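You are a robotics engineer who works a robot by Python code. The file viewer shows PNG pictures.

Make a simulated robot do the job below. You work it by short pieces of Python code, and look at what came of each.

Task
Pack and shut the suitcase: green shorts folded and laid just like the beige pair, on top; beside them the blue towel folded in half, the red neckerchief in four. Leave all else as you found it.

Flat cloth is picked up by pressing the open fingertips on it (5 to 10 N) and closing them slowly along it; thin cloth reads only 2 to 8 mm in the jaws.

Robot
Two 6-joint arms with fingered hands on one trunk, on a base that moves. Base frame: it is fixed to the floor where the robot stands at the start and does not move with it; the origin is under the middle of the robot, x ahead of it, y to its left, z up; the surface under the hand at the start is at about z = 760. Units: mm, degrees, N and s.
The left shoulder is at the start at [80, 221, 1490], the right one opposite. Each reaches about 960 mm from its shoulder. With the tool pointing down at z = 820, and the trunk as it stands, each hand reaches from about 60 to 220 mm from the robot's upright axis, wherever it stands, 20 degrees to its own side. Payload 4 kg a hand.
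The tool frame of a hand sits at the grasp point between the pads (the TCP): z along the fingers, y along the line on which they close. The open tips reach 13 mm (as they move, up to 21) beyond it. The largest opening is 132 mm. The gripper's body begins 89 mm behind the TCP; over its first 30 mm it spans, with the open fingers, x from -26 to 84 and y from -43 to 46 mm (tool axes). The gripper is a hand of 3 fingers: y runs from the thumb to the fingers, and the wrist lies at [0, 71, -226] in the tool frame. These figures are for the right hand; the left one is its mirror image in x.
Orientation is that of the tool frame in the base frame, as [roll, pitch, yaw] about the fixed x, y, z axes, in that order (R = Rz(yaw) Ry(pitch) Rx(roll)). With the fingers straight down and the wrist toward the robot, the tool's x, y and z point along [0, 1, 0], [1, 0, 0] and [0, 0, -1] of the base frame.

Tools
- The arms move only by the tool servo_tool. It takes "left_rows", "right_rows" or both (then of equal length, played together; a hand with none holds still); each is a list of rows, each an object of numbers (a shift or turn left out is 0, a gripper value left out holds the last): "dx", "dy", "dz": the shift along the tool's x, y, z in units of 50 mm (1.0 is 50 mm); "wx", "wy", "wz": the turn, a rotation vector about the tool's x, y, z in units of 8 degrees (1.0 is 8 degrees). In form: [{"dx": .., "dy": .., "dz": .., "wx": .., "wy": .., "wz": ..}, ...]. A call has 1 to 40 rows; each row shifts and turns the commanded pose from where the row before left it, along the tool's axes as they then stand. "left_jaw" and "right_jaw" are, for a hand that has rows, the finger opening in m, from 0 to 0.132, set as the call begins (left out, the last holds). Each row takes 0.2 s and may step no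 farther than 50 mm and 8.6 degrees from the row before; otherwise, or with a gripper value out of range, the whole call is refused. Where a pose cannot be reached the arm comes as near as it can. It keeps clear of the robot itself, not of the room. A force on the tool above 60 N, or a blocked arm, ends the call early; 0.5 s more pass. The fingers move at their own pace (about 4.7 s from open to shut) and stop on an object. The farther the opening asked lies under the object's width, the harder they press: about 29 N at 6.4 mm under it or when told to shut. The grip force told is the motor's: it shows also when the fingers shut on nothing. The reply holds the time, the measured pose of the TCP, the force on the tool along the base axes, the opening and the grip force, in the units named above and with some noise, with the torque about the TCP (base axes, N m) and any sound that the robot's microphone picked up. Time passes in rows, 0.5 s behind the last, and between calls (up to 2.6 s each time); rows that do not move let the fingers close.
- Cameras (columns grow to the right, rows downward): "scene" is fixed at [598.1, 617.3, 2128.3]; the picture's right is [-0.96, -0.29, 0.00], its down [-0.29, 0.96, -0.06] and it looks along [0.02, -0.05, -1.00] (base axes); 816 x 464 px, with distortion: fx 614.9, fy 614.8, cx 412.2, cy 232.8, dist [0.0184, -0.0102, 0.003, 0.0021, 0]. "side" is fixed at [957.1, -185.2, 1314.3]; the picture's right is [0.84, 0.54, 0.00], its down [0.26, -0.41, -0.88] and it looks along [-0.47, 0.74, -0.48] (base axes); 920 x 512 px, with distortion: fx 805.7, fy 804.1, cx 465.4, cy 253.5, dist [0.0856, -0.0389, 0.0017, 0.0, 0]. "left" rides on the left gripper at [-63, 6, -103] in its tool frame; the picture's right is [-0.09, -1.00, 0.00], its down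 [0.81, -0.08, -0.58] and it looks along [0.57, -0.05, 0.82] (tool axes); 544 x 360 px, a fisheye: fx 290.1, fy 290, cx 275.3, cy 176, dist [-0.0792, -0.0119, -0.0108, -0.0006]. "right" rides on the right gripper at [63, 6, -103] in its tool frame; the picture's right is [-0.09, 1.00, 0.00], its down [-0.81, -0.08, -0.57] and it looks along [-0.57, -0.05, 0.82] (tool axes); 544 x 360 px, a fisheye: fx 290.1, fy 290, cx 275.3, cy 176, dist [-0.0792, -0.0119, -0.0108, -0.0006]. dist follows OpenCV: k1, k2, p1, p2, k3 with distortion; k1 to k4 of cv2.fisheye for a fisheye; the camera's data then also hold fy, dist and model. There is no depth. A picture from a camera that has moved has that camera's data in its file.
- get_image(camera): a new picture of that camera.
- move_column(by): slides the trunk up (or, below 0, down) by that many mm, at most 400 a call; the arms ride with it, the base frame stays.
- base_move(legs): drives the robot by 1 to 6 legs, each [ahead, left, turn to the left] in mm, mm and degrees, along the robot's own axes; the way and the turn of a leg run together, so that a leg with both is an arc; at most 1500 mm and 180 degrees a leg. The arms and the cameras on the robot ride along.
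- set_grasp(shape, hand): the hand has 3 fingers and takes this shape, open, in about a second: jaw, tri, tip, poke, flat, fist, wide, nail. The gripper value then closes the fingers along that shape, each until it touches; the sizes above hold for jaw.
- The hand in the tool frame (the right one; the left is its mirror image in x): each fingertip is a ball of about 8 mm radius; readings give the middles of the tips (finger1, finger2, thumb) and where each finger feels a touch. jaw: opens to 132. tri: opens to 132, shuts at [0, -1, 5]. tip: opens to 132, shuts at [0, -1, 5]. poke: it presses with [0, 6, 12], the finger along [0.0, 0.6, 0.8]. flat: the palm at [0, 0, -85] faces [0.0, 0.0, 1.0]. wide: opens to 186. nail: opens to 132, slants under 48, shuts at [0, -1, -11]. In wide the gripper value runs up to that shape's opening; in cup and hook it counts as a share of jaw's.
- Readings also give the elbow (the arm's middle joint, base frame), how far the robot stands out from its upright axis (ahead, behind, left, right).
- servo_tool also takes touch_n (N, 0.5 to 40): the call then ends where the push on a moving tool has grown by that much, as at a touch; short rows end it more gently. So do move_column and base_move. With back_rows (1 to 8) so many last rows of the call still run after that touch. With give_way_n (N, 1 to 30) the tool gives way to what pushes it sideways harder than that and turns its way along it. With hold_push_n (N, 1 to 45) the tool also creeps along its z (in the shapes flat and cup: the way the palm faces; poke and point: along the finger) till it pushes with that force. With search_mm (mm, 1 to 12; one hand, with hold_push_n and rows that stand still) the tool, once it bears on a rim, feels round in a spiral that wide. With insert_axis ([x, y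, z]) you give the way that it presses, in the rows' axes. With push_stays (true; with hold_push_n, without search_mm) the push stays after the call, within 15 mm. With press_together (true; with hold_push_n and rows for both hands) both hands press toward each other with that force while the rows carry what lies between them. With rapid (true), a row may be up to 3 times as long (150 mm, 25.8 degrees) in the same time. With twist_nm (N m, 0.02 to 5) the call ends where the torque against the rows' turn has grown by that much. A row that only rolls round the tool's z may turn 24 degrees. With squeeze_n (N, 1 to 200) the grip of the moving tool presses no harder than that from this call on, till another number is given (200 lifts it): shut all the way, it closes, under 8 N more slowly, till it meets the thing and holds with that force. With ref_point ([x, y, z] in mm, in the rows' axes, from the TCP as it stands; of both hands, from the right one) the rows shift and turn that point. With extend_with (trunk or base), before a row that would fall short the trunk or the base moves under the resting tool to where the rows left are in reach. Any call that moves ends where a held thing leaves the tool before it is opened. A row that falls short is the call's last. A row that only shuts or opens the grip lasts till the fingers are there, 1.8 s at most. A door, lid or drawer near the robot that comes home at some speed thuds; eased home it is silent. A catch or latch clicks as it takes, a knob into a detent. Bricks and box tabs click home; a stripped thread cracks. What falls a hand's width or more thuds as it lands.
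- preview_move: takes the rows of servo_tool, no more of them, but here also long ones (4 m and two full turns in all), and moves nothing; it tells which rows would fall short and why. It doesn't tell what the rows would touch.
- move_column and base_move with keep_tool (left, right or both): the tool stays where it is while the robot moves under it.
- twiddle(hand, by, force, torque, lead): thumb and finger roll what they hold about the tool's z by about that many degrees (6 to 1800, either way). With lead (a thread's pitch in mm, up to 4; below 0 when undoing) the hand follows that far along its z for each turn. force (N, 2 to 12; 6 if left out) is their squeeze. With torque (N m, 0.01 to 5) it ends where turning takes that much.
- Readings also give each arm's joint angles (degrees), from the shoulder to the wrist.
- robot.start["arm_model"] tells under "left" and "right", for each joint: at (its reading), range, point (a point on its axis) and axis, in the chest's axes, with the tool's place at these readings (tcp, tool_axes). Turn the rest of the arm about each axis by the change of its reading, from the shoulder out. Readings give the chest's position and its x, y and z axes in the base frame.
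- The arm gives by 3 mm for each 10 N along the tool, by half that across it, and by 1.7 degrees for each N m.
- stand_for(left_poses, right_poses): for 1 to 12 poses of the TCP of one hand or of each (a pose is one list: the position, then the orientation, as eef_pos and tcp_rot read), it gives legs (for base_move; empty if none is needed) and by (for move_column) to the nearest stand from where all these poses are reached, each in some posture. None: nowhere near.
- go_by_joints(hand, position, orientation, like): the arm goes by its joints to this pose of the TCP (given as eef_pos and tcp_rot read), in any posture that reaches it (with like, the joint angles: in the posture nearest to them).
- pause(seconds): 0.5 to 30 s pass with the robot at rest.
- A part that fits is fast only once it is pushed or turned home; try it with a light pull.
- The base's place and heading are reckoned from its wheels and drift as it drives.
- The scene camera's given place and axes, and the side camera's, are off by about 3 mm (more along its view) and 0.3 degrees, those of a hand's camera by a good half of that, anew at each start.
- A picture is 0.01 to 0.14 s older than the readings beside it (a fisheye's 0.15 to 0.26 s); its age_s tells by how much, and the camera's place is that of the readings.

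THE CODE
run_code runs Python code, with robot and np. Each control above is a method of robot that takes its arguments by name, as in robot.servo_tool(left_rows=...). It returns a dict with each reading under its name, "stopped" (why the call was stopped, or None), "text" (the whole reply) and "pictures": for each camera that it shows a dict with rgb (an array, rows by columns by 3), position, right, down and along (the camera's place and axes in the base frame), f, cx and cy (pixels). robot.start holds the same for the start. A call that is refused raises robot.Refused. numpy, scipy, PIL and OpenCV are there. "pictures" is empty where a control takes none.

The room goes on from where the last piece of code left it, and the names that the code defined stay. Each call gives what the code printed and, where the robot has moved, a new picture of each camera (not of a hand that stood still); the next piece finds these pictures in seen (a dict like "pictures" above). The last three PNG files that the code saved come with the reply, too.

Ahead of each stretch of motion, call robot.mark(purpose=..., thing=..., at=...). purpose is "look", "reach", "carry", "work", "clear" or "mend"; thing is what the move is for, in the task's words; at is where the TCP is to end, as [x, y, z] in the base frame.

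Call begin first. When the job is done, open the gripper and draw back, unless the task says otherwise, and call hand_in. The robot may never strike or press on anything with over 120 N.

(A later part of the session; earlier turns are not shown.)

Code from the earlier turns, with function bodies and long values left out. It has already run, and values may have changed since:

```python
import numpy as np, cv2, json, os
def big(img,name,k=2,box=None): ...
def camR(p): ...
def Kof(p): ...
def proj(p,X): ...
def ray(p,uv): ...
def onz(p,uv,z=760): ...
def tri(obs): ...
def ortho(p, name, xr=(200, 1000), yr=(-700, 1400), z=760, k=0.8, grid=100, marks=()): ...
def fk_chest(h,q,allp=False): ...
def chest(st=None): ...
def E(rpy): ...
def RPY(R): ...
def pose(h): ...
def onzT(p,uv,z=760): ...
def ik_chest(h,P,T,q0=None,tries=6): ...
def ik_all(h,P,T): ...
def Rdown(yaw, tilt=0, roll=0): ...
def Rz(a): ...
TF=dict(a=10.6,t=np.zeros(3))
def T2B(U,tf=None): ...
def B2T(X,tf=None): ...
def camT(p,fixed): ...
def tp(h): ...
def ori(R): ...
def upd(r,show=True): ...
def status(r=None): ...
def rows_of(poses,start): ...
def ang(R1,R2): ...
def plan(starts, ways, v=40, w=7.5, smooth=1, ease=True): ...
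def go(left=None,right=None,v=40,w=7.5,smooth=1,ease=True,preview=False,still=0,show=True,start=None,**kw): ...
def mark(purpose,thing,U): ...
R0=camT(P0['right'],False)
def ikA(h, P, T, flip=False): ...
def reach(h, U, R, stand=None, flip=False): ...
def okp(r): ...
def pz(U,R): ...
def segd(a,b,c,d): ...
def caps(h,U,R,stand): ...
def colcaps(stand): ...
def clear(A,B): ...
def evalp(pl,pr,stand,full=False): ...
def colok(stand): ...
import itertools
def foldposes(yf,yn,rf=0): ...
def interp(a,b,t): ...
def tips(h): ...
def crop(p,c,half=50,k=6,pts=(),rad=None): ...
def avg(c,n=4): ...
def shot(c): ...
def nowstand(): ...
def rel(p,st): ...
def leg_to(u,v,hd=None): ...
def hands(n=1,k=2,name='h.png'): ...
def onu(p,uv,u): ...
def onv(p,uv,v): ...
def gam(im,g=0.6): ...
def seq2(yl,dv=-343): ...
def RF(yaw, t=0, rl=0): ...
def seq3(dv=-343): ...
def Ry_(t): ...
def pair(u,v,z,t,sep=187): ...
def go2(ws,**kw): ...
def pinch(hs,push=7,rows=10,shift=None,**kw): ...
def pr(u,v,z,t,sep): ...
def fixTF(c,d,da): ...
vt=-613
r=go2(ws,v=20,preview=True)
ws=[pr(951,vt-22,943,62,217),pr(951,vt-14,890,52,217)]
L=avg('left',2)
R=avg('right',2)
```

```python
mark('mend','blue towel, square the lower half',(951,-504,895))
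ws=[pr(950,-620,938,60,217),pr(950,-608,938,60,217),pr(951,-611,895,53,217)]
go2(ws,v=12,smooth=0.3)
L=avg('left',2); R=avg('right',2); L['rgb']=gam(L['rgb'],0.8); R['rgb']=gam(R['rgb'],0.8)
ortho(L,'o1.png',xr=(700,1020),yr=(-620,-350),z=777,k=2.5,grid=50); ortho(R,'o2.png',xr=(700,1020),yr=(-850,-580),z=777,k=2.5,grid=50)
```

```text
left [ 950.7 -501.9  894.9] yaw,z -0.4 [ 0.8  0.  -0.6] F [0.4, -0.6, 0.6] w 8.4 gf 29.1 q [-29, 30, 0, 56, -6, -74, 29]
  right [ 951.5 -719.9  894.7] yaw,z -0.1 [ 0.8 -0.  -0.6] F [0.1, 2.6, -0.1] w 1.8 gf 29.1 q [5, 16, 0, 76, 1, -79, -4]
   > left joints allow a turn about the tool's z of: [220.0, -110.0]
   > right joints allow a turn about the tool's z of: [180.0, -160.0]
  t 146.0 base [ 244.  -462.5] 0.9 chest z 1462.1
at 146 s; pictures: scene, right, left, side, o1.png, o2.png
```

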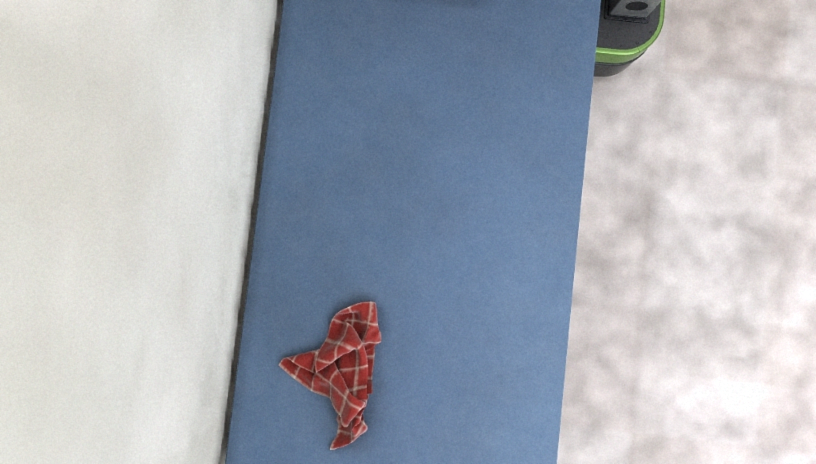

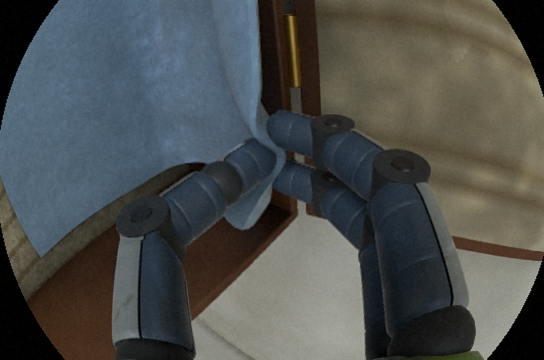

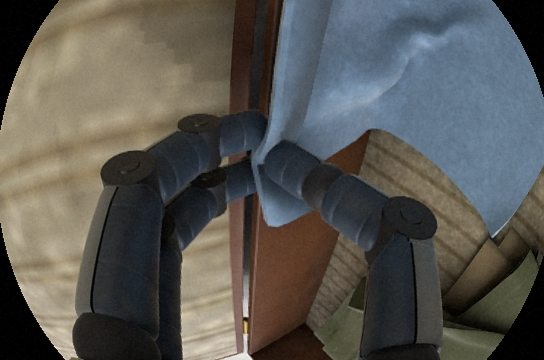

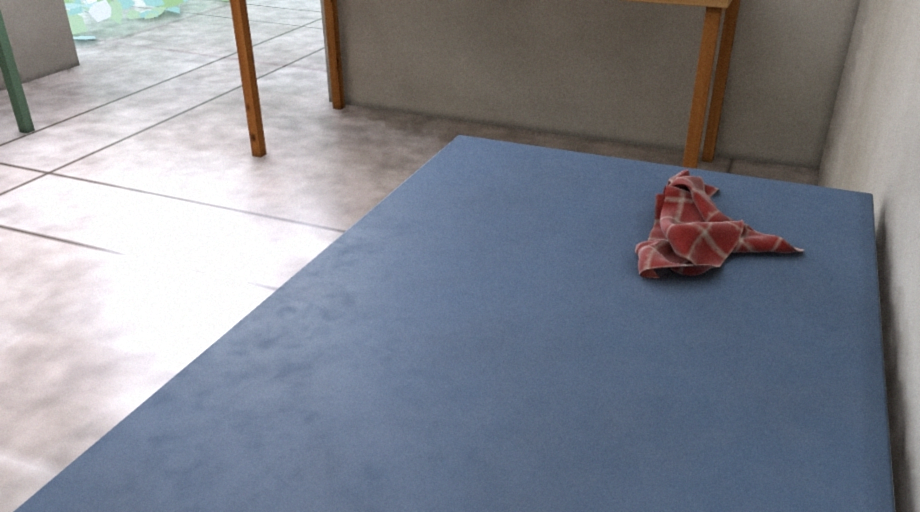

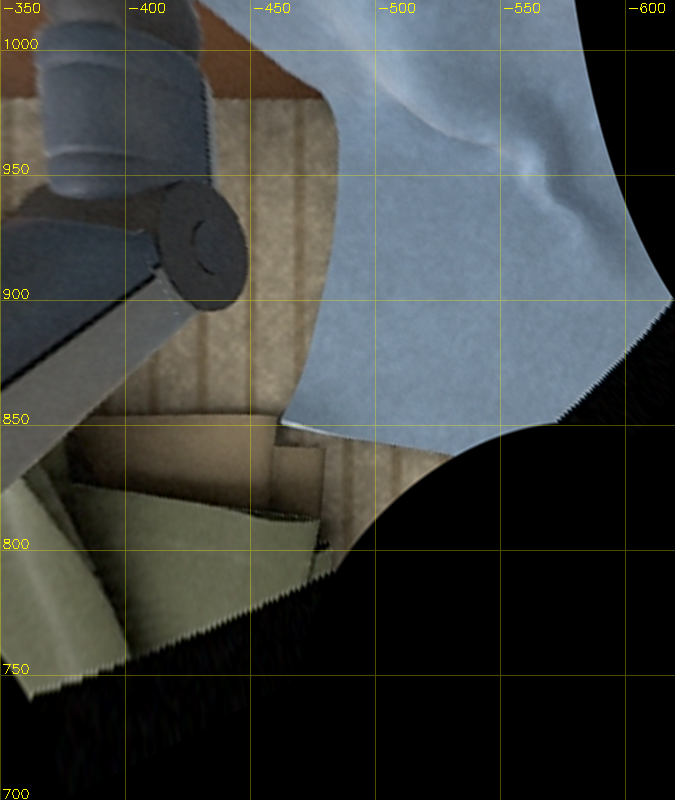

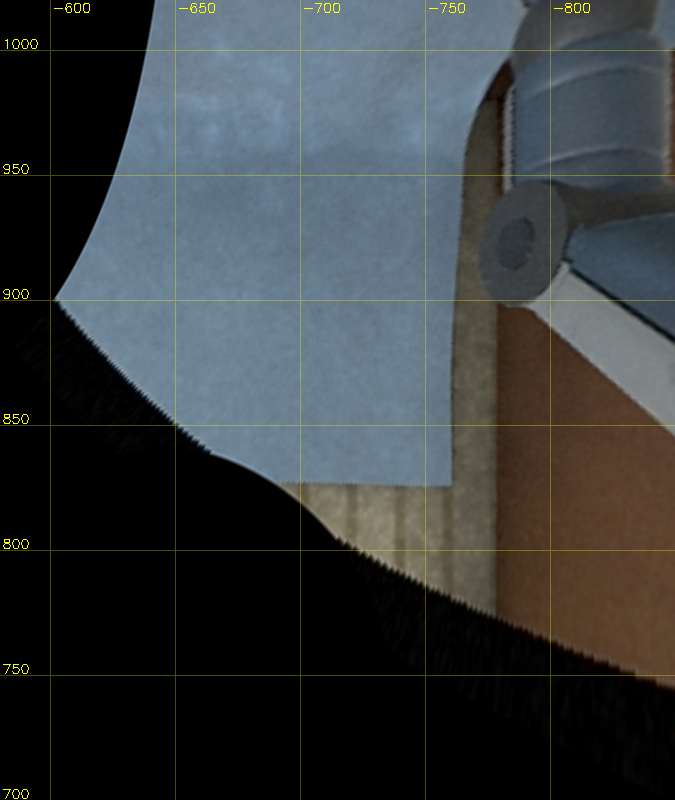

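```python
vt=-618
mark('mend','blue towel, lay the lower half straight',(951,-509,895))
ws=[pr(905,vt+3,1010,66,217),pr(800,vt,1055,74,217),pr(768,vt,1046,74,217)]
go2(ws,v=25,show=False)
ws=[pr(772,vt,1026,72,217),pr(830,vt,1006,70,217),pr(944,vt,938,62,217),pr(951,vt,896,53,217)]
go2(ws,v=18,smooth=0.5)
L=avg('left',2); R=avg('right',2); L['rgb']=gam(L['rgb'],0.8); R['rgb']=gam(R['rgb'],0.8)
ortho(L,'o1.png',xr=(700,1020),yr=(-620,-350),z=777,k=2.5,grid=50); ortho(R,'o2.png',xr=(700,1020),yr=(-850,-580),z=777,k=2.5,grid=50)
```

```text
left [ 950.7 -509.9  896.8] yaw,z 0.4 [ 0.8   0.01 -0.6 ] F [1.1, -0.8, 0.5] w 8.0 gf 29.2 q [-30, 30, 0, 54, -7, -74, 31]
  right [ 950.7 -727.   895.1] yaw,z -0.2 [ 0.8  -0.01 -0.6 ] F [0.2, 2.3, 0.1] w 1.8 gf 29.1 q [6, 16, 0, 76, 1, -79, -5]
   > left joints allow a turn about the tool's z of: [220.0, -110.0]
   > right joints allow a turn about the tool's z of: [180.0, -160.0]
  t 152.8 base [ 244.  -462.5] 0.9 chest z 1462.1
at 153 s; pictures: scene, right, left, side, o1.png, o2.png
```

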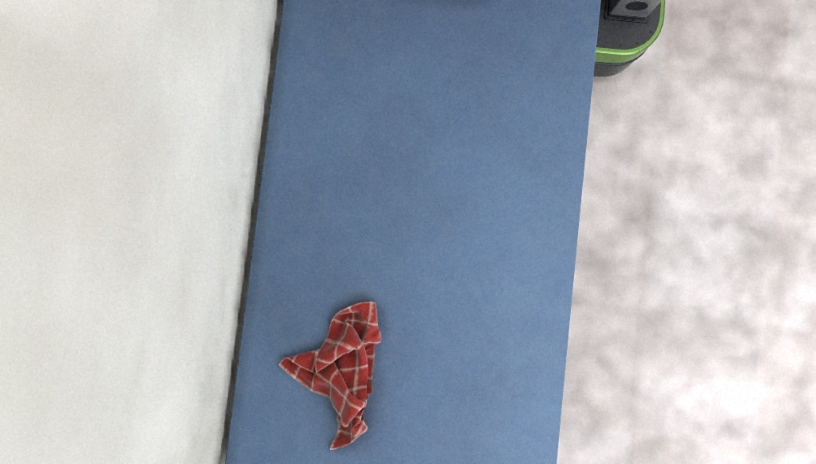

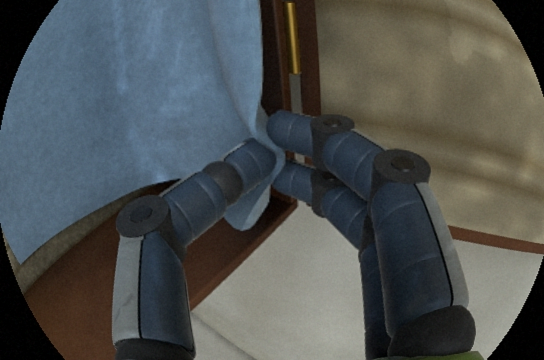

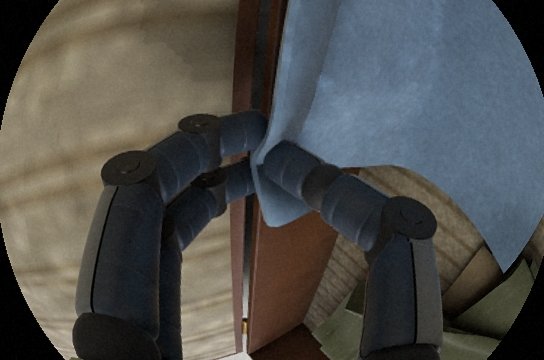

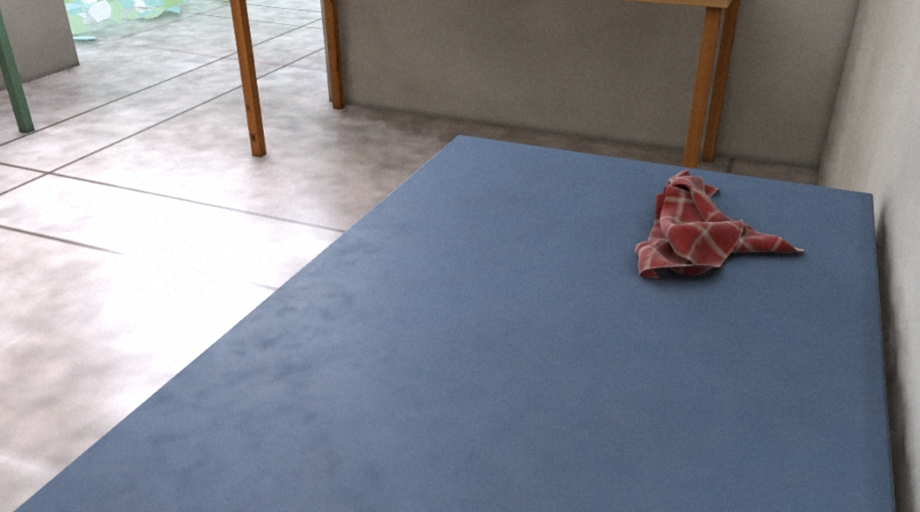

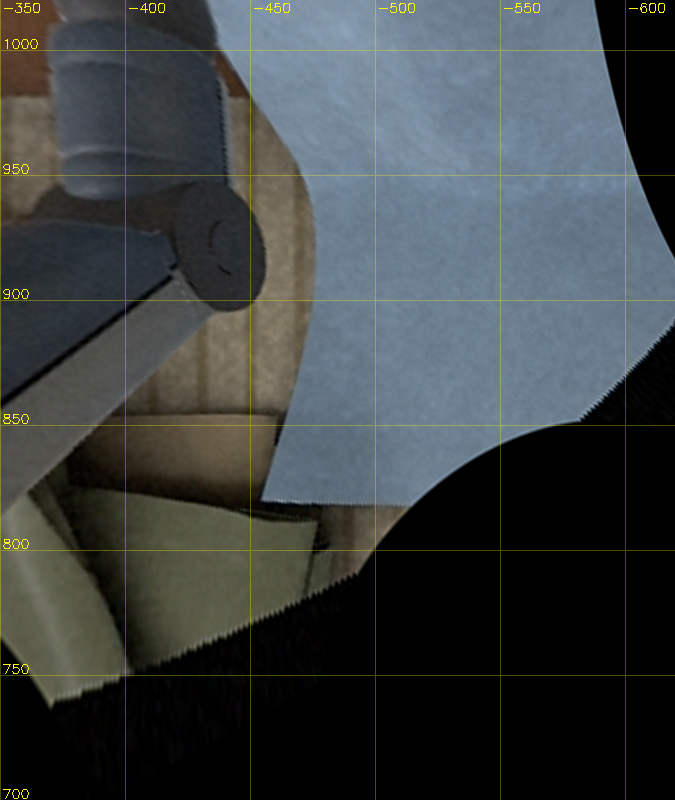

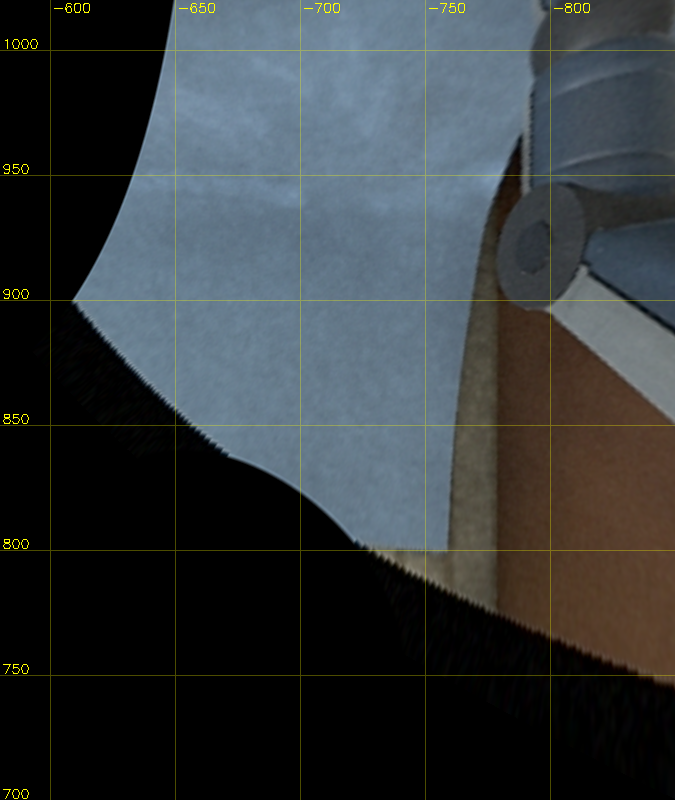

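```python
def pry(u,v,z,t,sep,yaw):
    Q=Rz(yaw); c=np.array([u,v,z],float); e=Q@np.array([0,sep/2,0])
    return (c+e,Q@RF(0,t)),(c-e,Q@RF(0,t))
mark('work','blue towel, fold in half',(875,-495,797))
ws=[pry(932,-614,866,47,217,-2),pry(895,-608,826,38,217,-3.5),pry(867,-604,797,28,217,-4)]
r=go2(ws,v=14,preview=True)
if okp(r): go2(ws,v=14)
L=avg('left',2); R=avg('right',2); L['rgb']=gam(L['rgb'],0.8); R['rgb']=gam(R['rgb'],0.8)
ortho(L,'o1.png',xr=(700,1020),yr=(-620,-350),z=779,k=2.5,grid=50); ortho(R,'o2.png',xr=(700,1020),yr=(-850,-580),z=777,k=2.5,grid=50)
```

```text
11 rows: every row is in reach
left fingertips at the last pose, as now bent (base frame): [[974.0, -313.0, 798.0], [970.0, -290.0, 796.0], [957.0, -303.0, 795.0]]
right fingertips at the last pose, as now bent (base frame): [[994.0, -506.0, 795.0], [996.0, -530.0, 795.0], [982.0, -520.0, 791.0]]
  left [ 874.9 -495.4  796.3] yaw,z -4.0 [ 0.47 -0.03 -0.88] F [0.1, -0.3, 0.3] w 8.0 gf 29.0 q [-27, 39, 0, 29, 5, -79, 21]
  right [ 859.7 -713.1  796.9] yaw,z -3.9 [ 0.47 -0.03 -0.88] F [-0.1, 1.4, 0.6] w 1.8 gf 29.2 q [4, 19, 0, 63, 0, -94, 0]
   > left joints allow a turn about the tool's z of: [30.0, -140.0]
   > right joints allow a turn about the tool's z of: [170.0, -170.0]
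  t 156.3 base [ 244.  -462.5] 0.9 chest z 1462.1
at 156 s; pictures: scene, right, left, side, o1.png, o2.png
```

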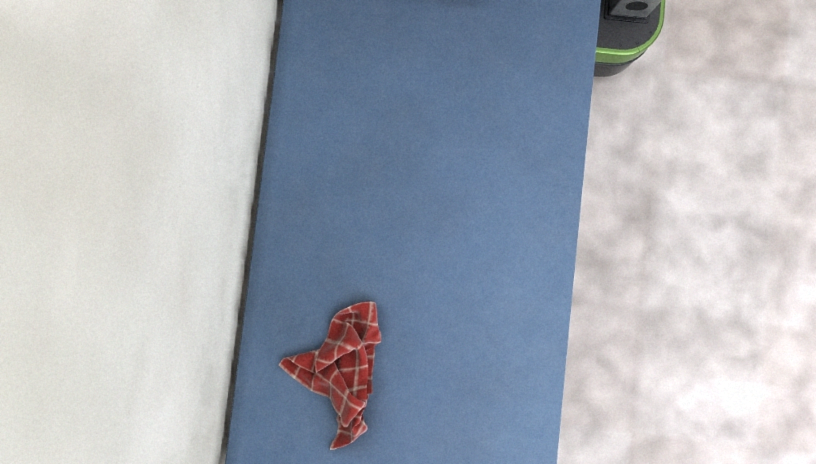

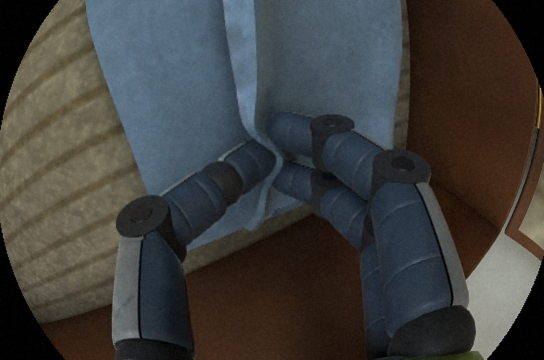

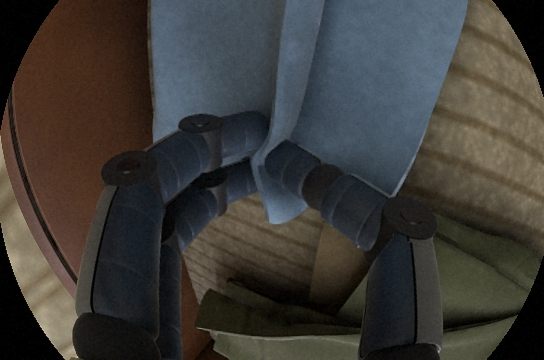

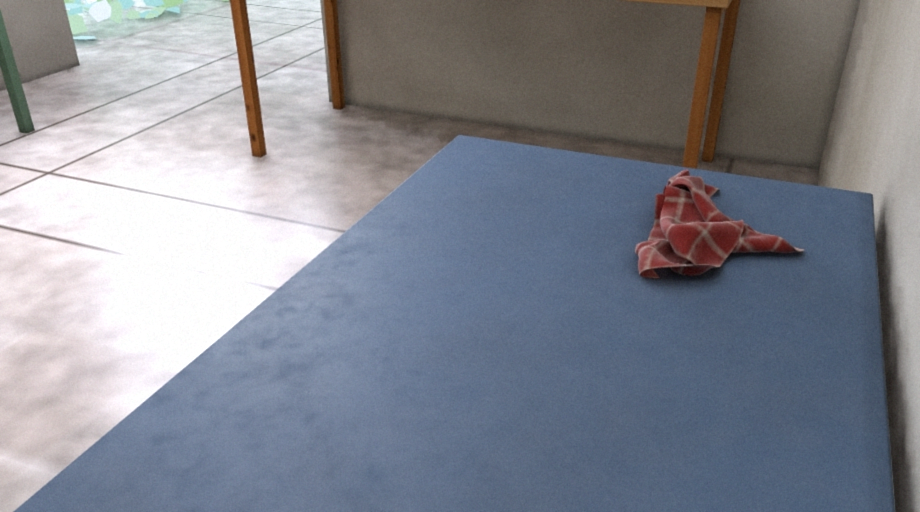

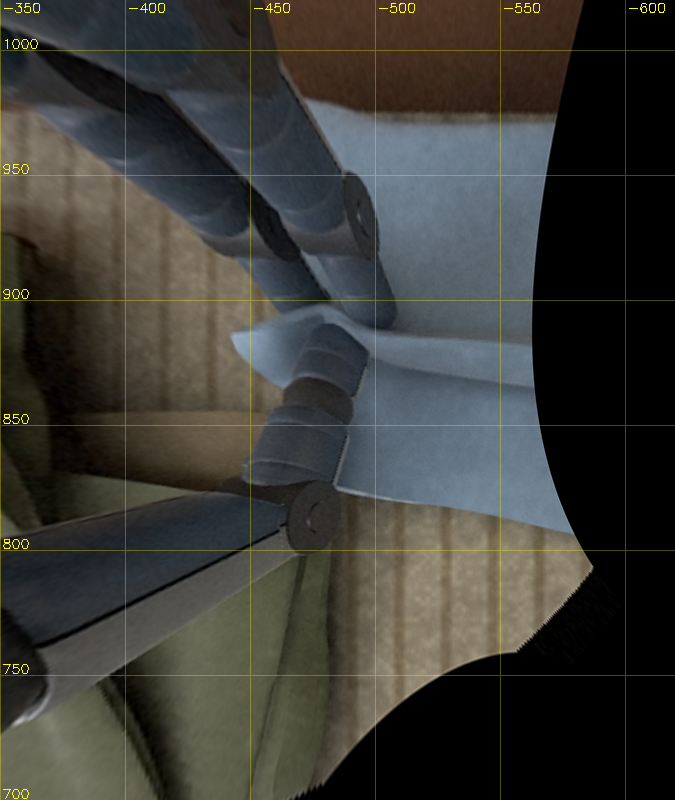

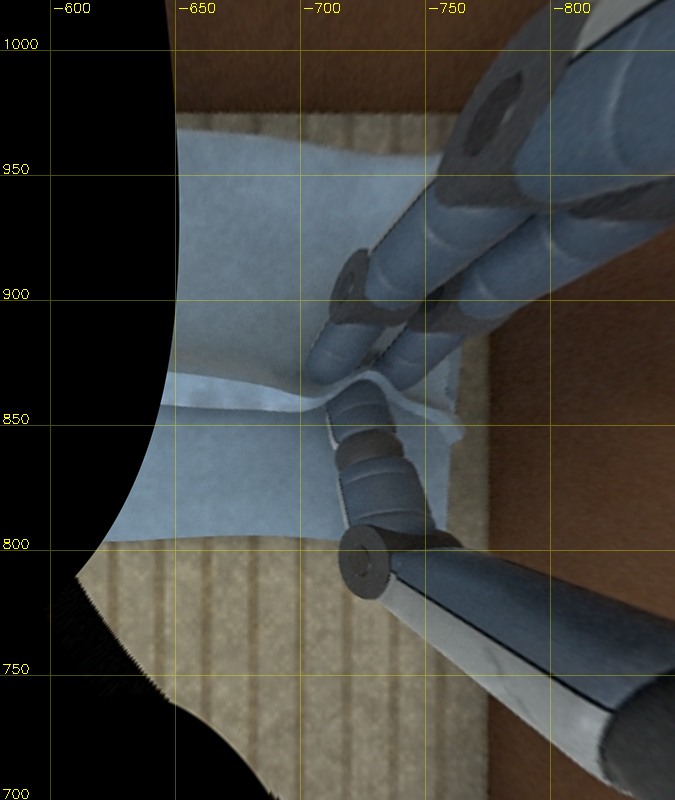

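```python
mark('clear','blue towel',(800,-490,960))
go2([pry(858,-603,806,24,217,-4)],v=5,still=3,left_jaw=0.036,right_jaw=0.036,show=False)
go2([pry(846,-602,835,27,217,-4),pry(800,-590,960,42,217,0)],v=25)
L=avg('left',2); R=avg('right',2); L['rgb']=gam(L['rgb'],0.8); R['rgb']=gam(R['rgb'],0.8)
ortho(L,'o1.png',xr=(580,1020),yr=(-620,-120),z=781,k=2,grid=50); ortho(R,'o2.png',xr=(580,1020),yr=(-850,-560),z=777,k=2,grid=50)
```

```text
left [ 799.4 -481.1  960.8] yaw,z 0.0 [ 0.67  0.   -0.74] F [0.5, 0.5, 0.0] w 35.0 gf 0.0 q [-33, 12, 0, 97, -1, -107, 32]
  right [ 800.  -698.4  960.6] yaw,z 0.0 [ 0.67  0.   -0.74] F [0.1, 1.8, -0.4] w 37.4 gf 0.1 q [3, 0, 0, 111, 0, -109, -2]
   > left joints allow a turn about the tool's z of: [210.0, -130.0]
   > right joints allow a turn about the tool's z of: [170.0, -160.0]
  t 160.1 base [ 244.  -462.5] 0.9 chest z 1462.1
at 160 s; pictures: scene, right, left, side, o1.png, o2.png
```

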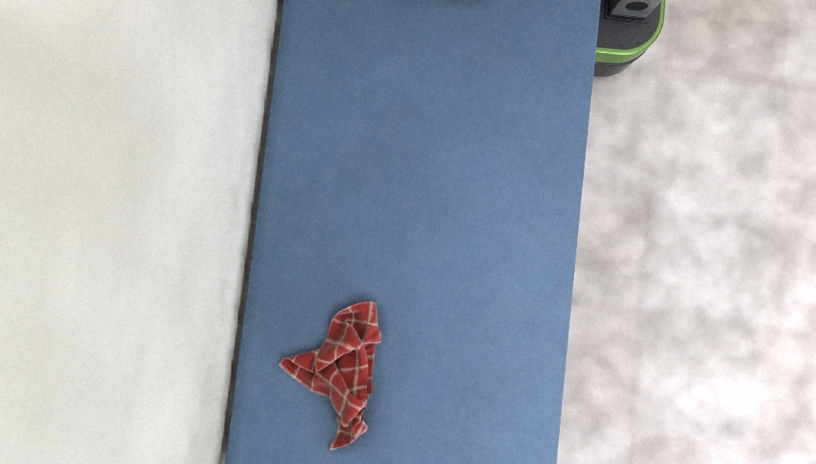

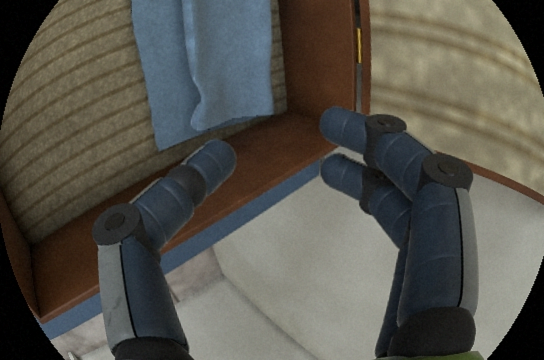

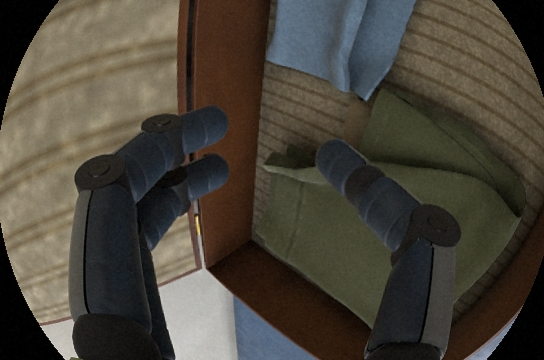

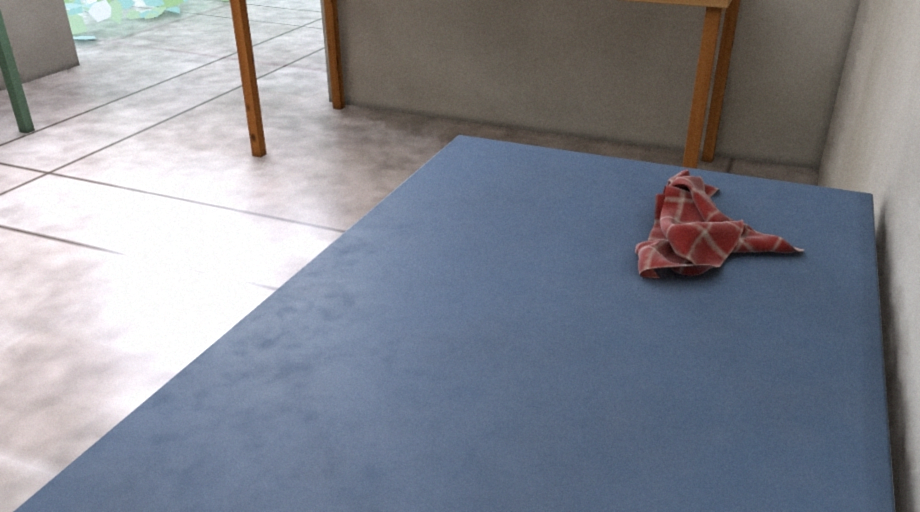

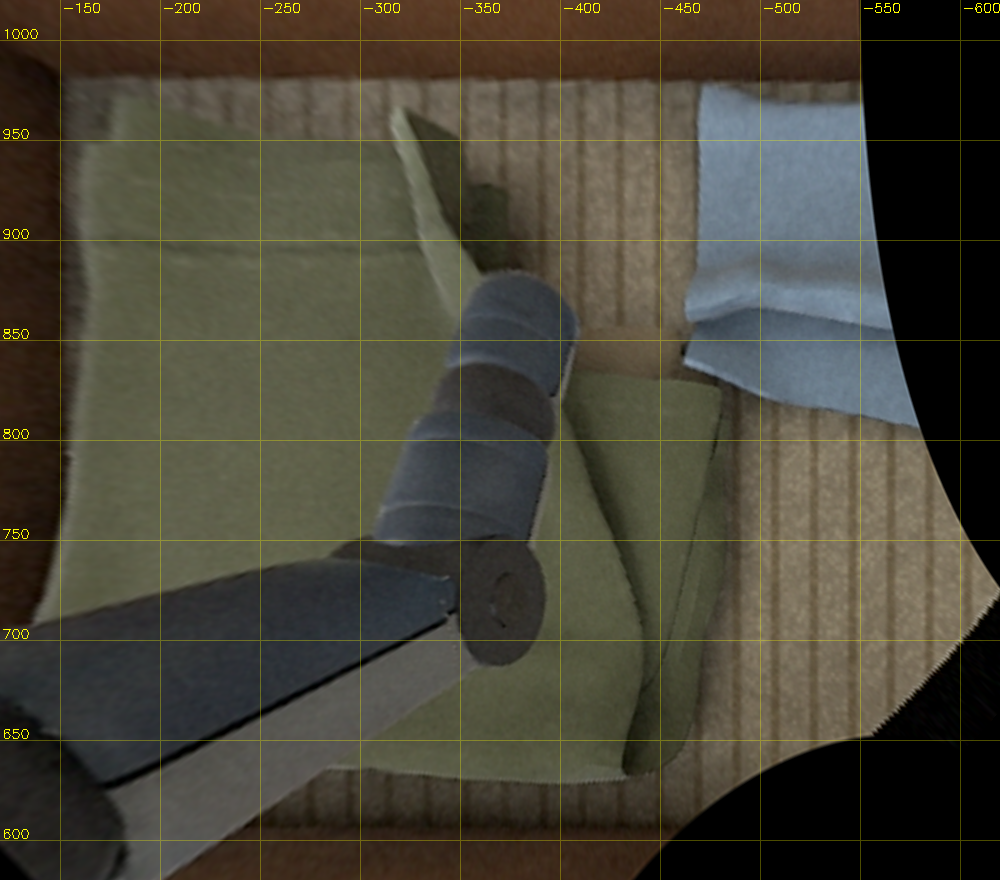

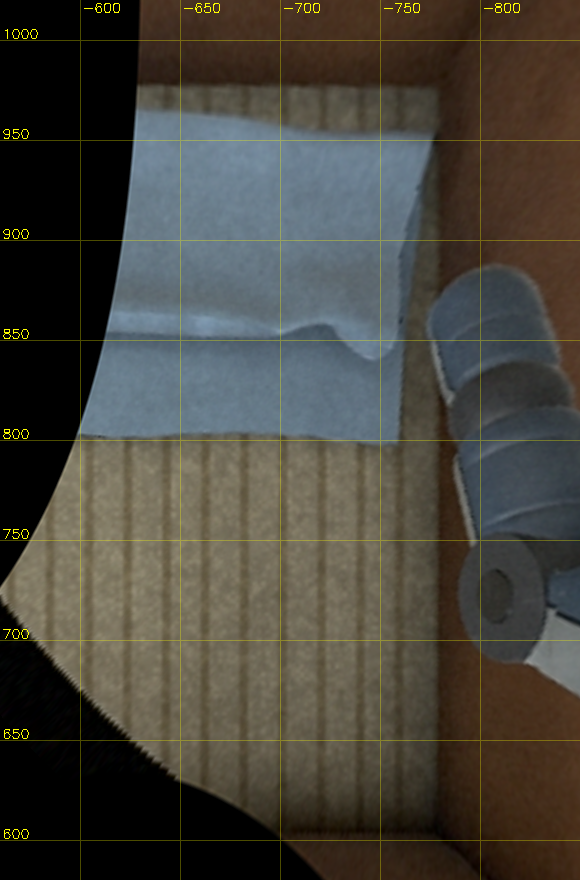

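```python
L=avg('left',6); R=avg('right',6)
big(gam(L['rgb'],0.7),'l.png',8,(255,0,430,125)); big(gam(R['rgb'],0.7),'r.png',7,(120,0,300,160))
print(L['position'],R['position'])
```

```text
[ 736.09653279 -545.44266044 1040.8       ] [ 735.97345573 -634.61706738 1040.3       ]
at 160 s; pictures: l.png, r.png
```

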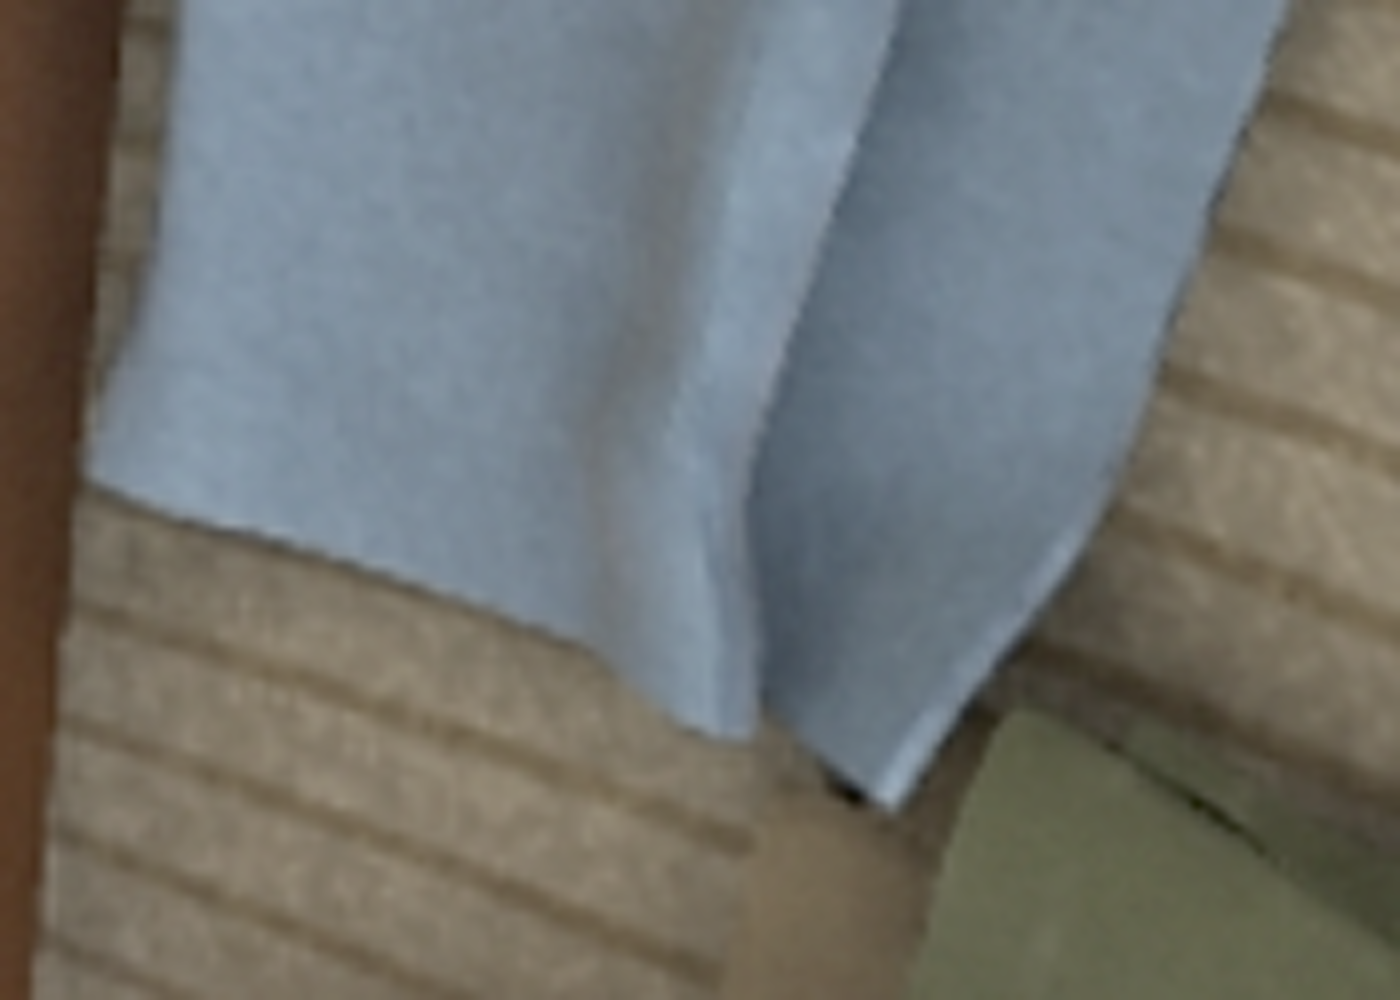

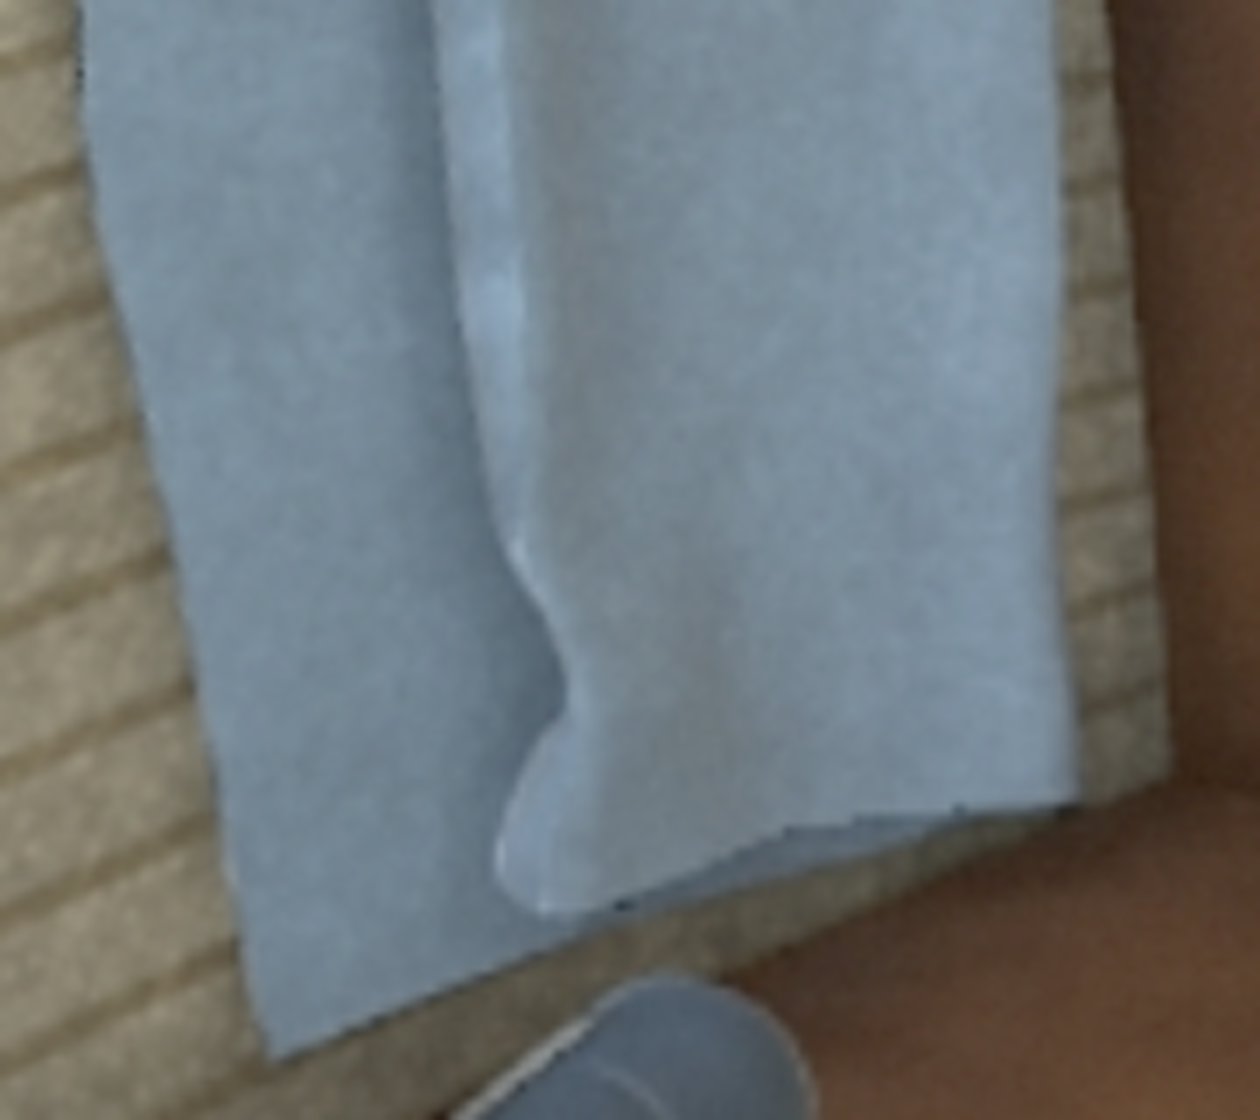

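```python
res=[]
for ub,vb,hd,cz in itertools.product((244,270,295),(-463,-490),(0.9,-6,-12),(1380,1400,1420,1440,1462)):
    st=(ub,vb,hd,cz)
    if not colok(st): continue
    det=[evalp(*pry(u,-612,z,t,200,-3),st,True)[0] for u,z,t in[(858,794,12),(812,818,16),(830,792,12),(925,798,32),(850,900,40)]]
    res.append((min(det),st,det))
for x in sorted(res,key=lambda x:-x[0])[:10]: print(x)
print([x for x in res if x[1][:3]==(244,-463,0.9)])
```

```text
(5.4, (295, -490, -12, 1462), [11.6, 5.4, 9.3, 22.2, 14.3])
(5.3, (295, -463, -12, 1462), [13.8, 5.3, 10.5, 22.3, 14.8])
(5.1, (270, -490, -6, 1462), [5.1, 5.4, 10.7, 14.8, 15.0])
(3.6, (295, -463, -6, 1462), [10.7, 3.6, 7.5, 20.3, 14.2])
(3.6, (295, -490, -6, 1462), [10.6, 3.6, 7.6, 25.6, 14.2])
(3.5, (270, -463, -12, 1440), [10.4, 3.5, 9.1, 18.4, 12.1])
(3.3, (270, -490, -12, 1440), [9.8, 3.3, 7.1, 18.3, 11.5])
(1.5, (270, -490, -6, 1440), [9.6, 1.5, 5.9, 23.3, 11.4])
(1.4, (270, -463, -6, 1440), [9.1, 1.4, 5.9, 17.6, 11.4])
(1.4, (295, -463, -12, 1440), [9.0, 1.4, 5.8, 25.8, 11.2])
[(-99, (244, -463, 0.9, 1380), [-99, -8.8, -5.4, 9.6, 1.7]), (-99, (244, -463, 0.9, 1400), [-99, -5.5, -1.9, -7.0, 4.9]), (-99, (244, -463, 0.9, 1420), [-99, -2.1, -99, -99, 8.2]), (-99, (244, -463, 0.9, 1440), [-99, 1.4, -99, -99, 11.4]), (-99, (244, -463, 0.9, 1462), [-99, 5.4, -99, -99, 15.0])]
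at 160 s; pictures: none, as the robot has not moved
```

```python
res=[]
for ub,vb,hd,cz in itertools.product((300,320,335),(-463,-490),(0.9,-6,-12),(1440,1462,1485,1510)):
    st=(ub,vb,hd,cz)
    det=[evalp(*pry(u,-612,z,t,200,-3),st,True)[0] for u,z,t in[(858,794,12),(812,818,19),(830,792,13),(925,798,32),(850,900,42)]]
    res.append((min(det),st,det))
for x in sorted(res,key=lambda x:-x[0])[:12]: print(x)
print([x for x in res if x[1][1:]==(-463,0.9,1462)])
S=avg('scene',3); big(S['rgb'],'s.png',6,(570,0,700,100)); print(nowstand())
print('column in first right picture',onz(R0,[(82,80),(104,127)],760), 'start stand (3,3,-10.6)')
```

```text
(13.8, (335, -490, -12, 1510), [15.3, 13.8, 16.9, 21.1, 23.6])
(13.7, (335, -463, -12, 1510), [15.2, 13.7, 16.9, 21.1, 23.9])
(12.6, (335, -490, -6, 1510), [16.5, 12.6, 14.4, 22.7, 23.8])
(10.0, (320, -490, -12, 1485), [14.0, 10.0, 12.7, 24.5, 19.7])
(9.9, (320, -463, -12, 1485), [16.2, 9.9, 12.8, 24.6, 20.0])
(9.7, (300, -490, -6, 1485), [11.9, 9.7, 12.4, 19.0, 20.2])
(9.5, (335, -463, -6, 1510), [9.5, 12.5, 14.4, 16.8, 23.8])
(9.2, (320, -490, -6, 1510), [9.2, 13.3, 15.8, 16.7, 24.0])
(9.2, (335, -490, -12, 1485), [12.7, 9.2, 11.3, 30.1, 19.5])
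(9.1, (335, -463, -12, 1485), [13.7, 9.1, 11.2, 30.1, 19.7])
(8.7, (320, -463, -6, 1485), [12.5, 8.7, 10.4, 21.4, 19.8])
(8.7, (320, -490, -6, 1485), [12.5, 8.7, 10.4, 26.6, 19.8])
[(-99, (300, -463, 0.9, 1462), [-99, 4.4, 5.4, 5.5, 15.9]), (3.7, (320, -463, 0.9, 1462), [5.0, 3.7, 4.1, 17.4, 15.8]), (3.4, (335, -463, 0.9, 1462), [3.9, 3.4, 3.4, 23.4, 15.8])]
(np.float64(244.0379735140288), np.float64(-462.4881292598156), 0.9000000000000004, 1462.1)
column in first right picture [[336.4  74.1 760. ]
 [338.8  -0.  760. ]] start stand (3,3,-10.6)
at 160 s; pictures: s.png
```

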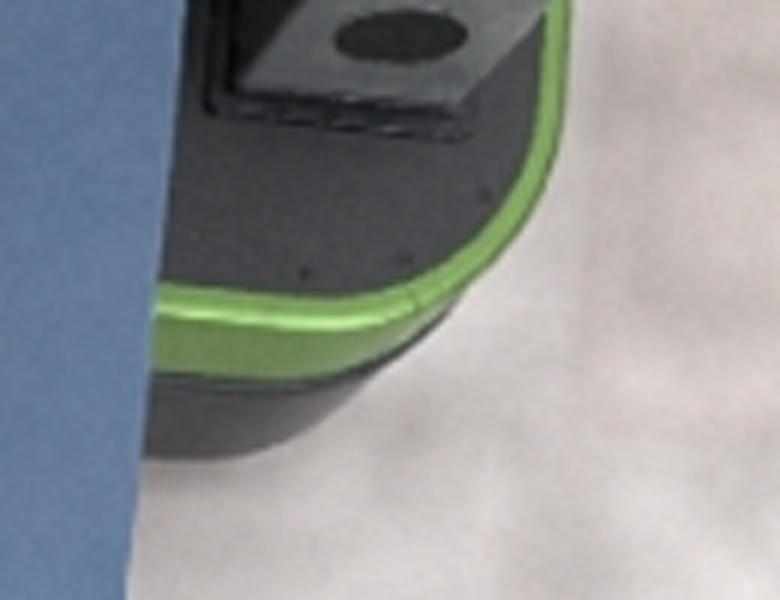

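```python
mark('mend','blue towel, curled edge',(862,-515,830))
upd(robot.move_column(by=26),False)
upd(robot.base_move(legs=[leg_to(318,-466,-8)]))
ws=[pry(852,-612,880,32,200,-3),pry(853,-612,828,17,200,-3)]
r=go2(ws,v=25,preview=True)
if okp(r): go2(ws,v=25,left_jaw=0.044,right_jaw=0.044)
L=avg('left',3); R=avg('right',3); L['rgb']=gam(L['rgb'],0.8); R['rgb']=gam(R['rgb'],0.8)
ortho(L,'o1.png',xr=(760,1020),yr=(-620,-400),z=777,k=3.5,grid=20); ortho(R,'o2.png',xr=(760,1020),yr=(-820,-600),z=777,k=3.5,grid=20)
print(L['position'],R['position'])
```

```text
left [ 863.5 -570.7  987.6] yaw,z -9.0 [ 0.66 -0.11 -0.74] F [0.4, 0.8, 0.0] w 35.0 gf 0.1 q [-33, 12, 0, 97, -1, -107, 32]
  right [ 830.  -785.4  987.4] yaw,z -8.9 [ 0.66 -0.1  -0.74] F [0.1, 1.7, -0.4] w 37.4 gf 0.1 q [3, 0, 0, 111, 0, -109, -2]
  t 163.3 base [ 321.7 -464.8] -8.1 chest z 1488.0
9 rows: every row is in reach
left fingertips at the last pose, as now bent (base frame): [[980.0, -330.0, 829.0], [975.0, -307.0, 829.0], [926.0, -326.0, 814.0]]
right fingertips at the last pose, as now bent (base frame): [[1003.0, -505.0, 830.0], [1006.0, -529.0, 830.0], [954.0, -524.0, 815.0]]
  left [ 860.1 -512.5  827.3] yaw,z -3.0 [ 0.3  -0.02 -0.96] F [-1.2, 0.4, 0.6] w 41.3 gf 0.1 q [-22, 20, 0, 62, 11, -102, 28]
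  right [ 849.1 -712.2  827. ] yaw,z -3.0 [ 0.29 -0.01 -0.96] F [0.4, 1.0, -0.1] w 44.8 gf 0.1 q [-6, 17, 0, 67, 0, -106, 1]
   > left joints allow a turn about the tool's z of: [210.0, -140.0]
   > right joints allow a turn about the tool's z of: [170.0, -170.0]
  t 166.3 base [ 321.8 -464.8] -8.1 chest z 1488.0
[ 832.9567752  -575.22341666  926.9       ] [ 828.11420829 -647.5604718   926.3       ]
at 166 s; pictures: scene, right, left, side, o1.png, o2.png
```

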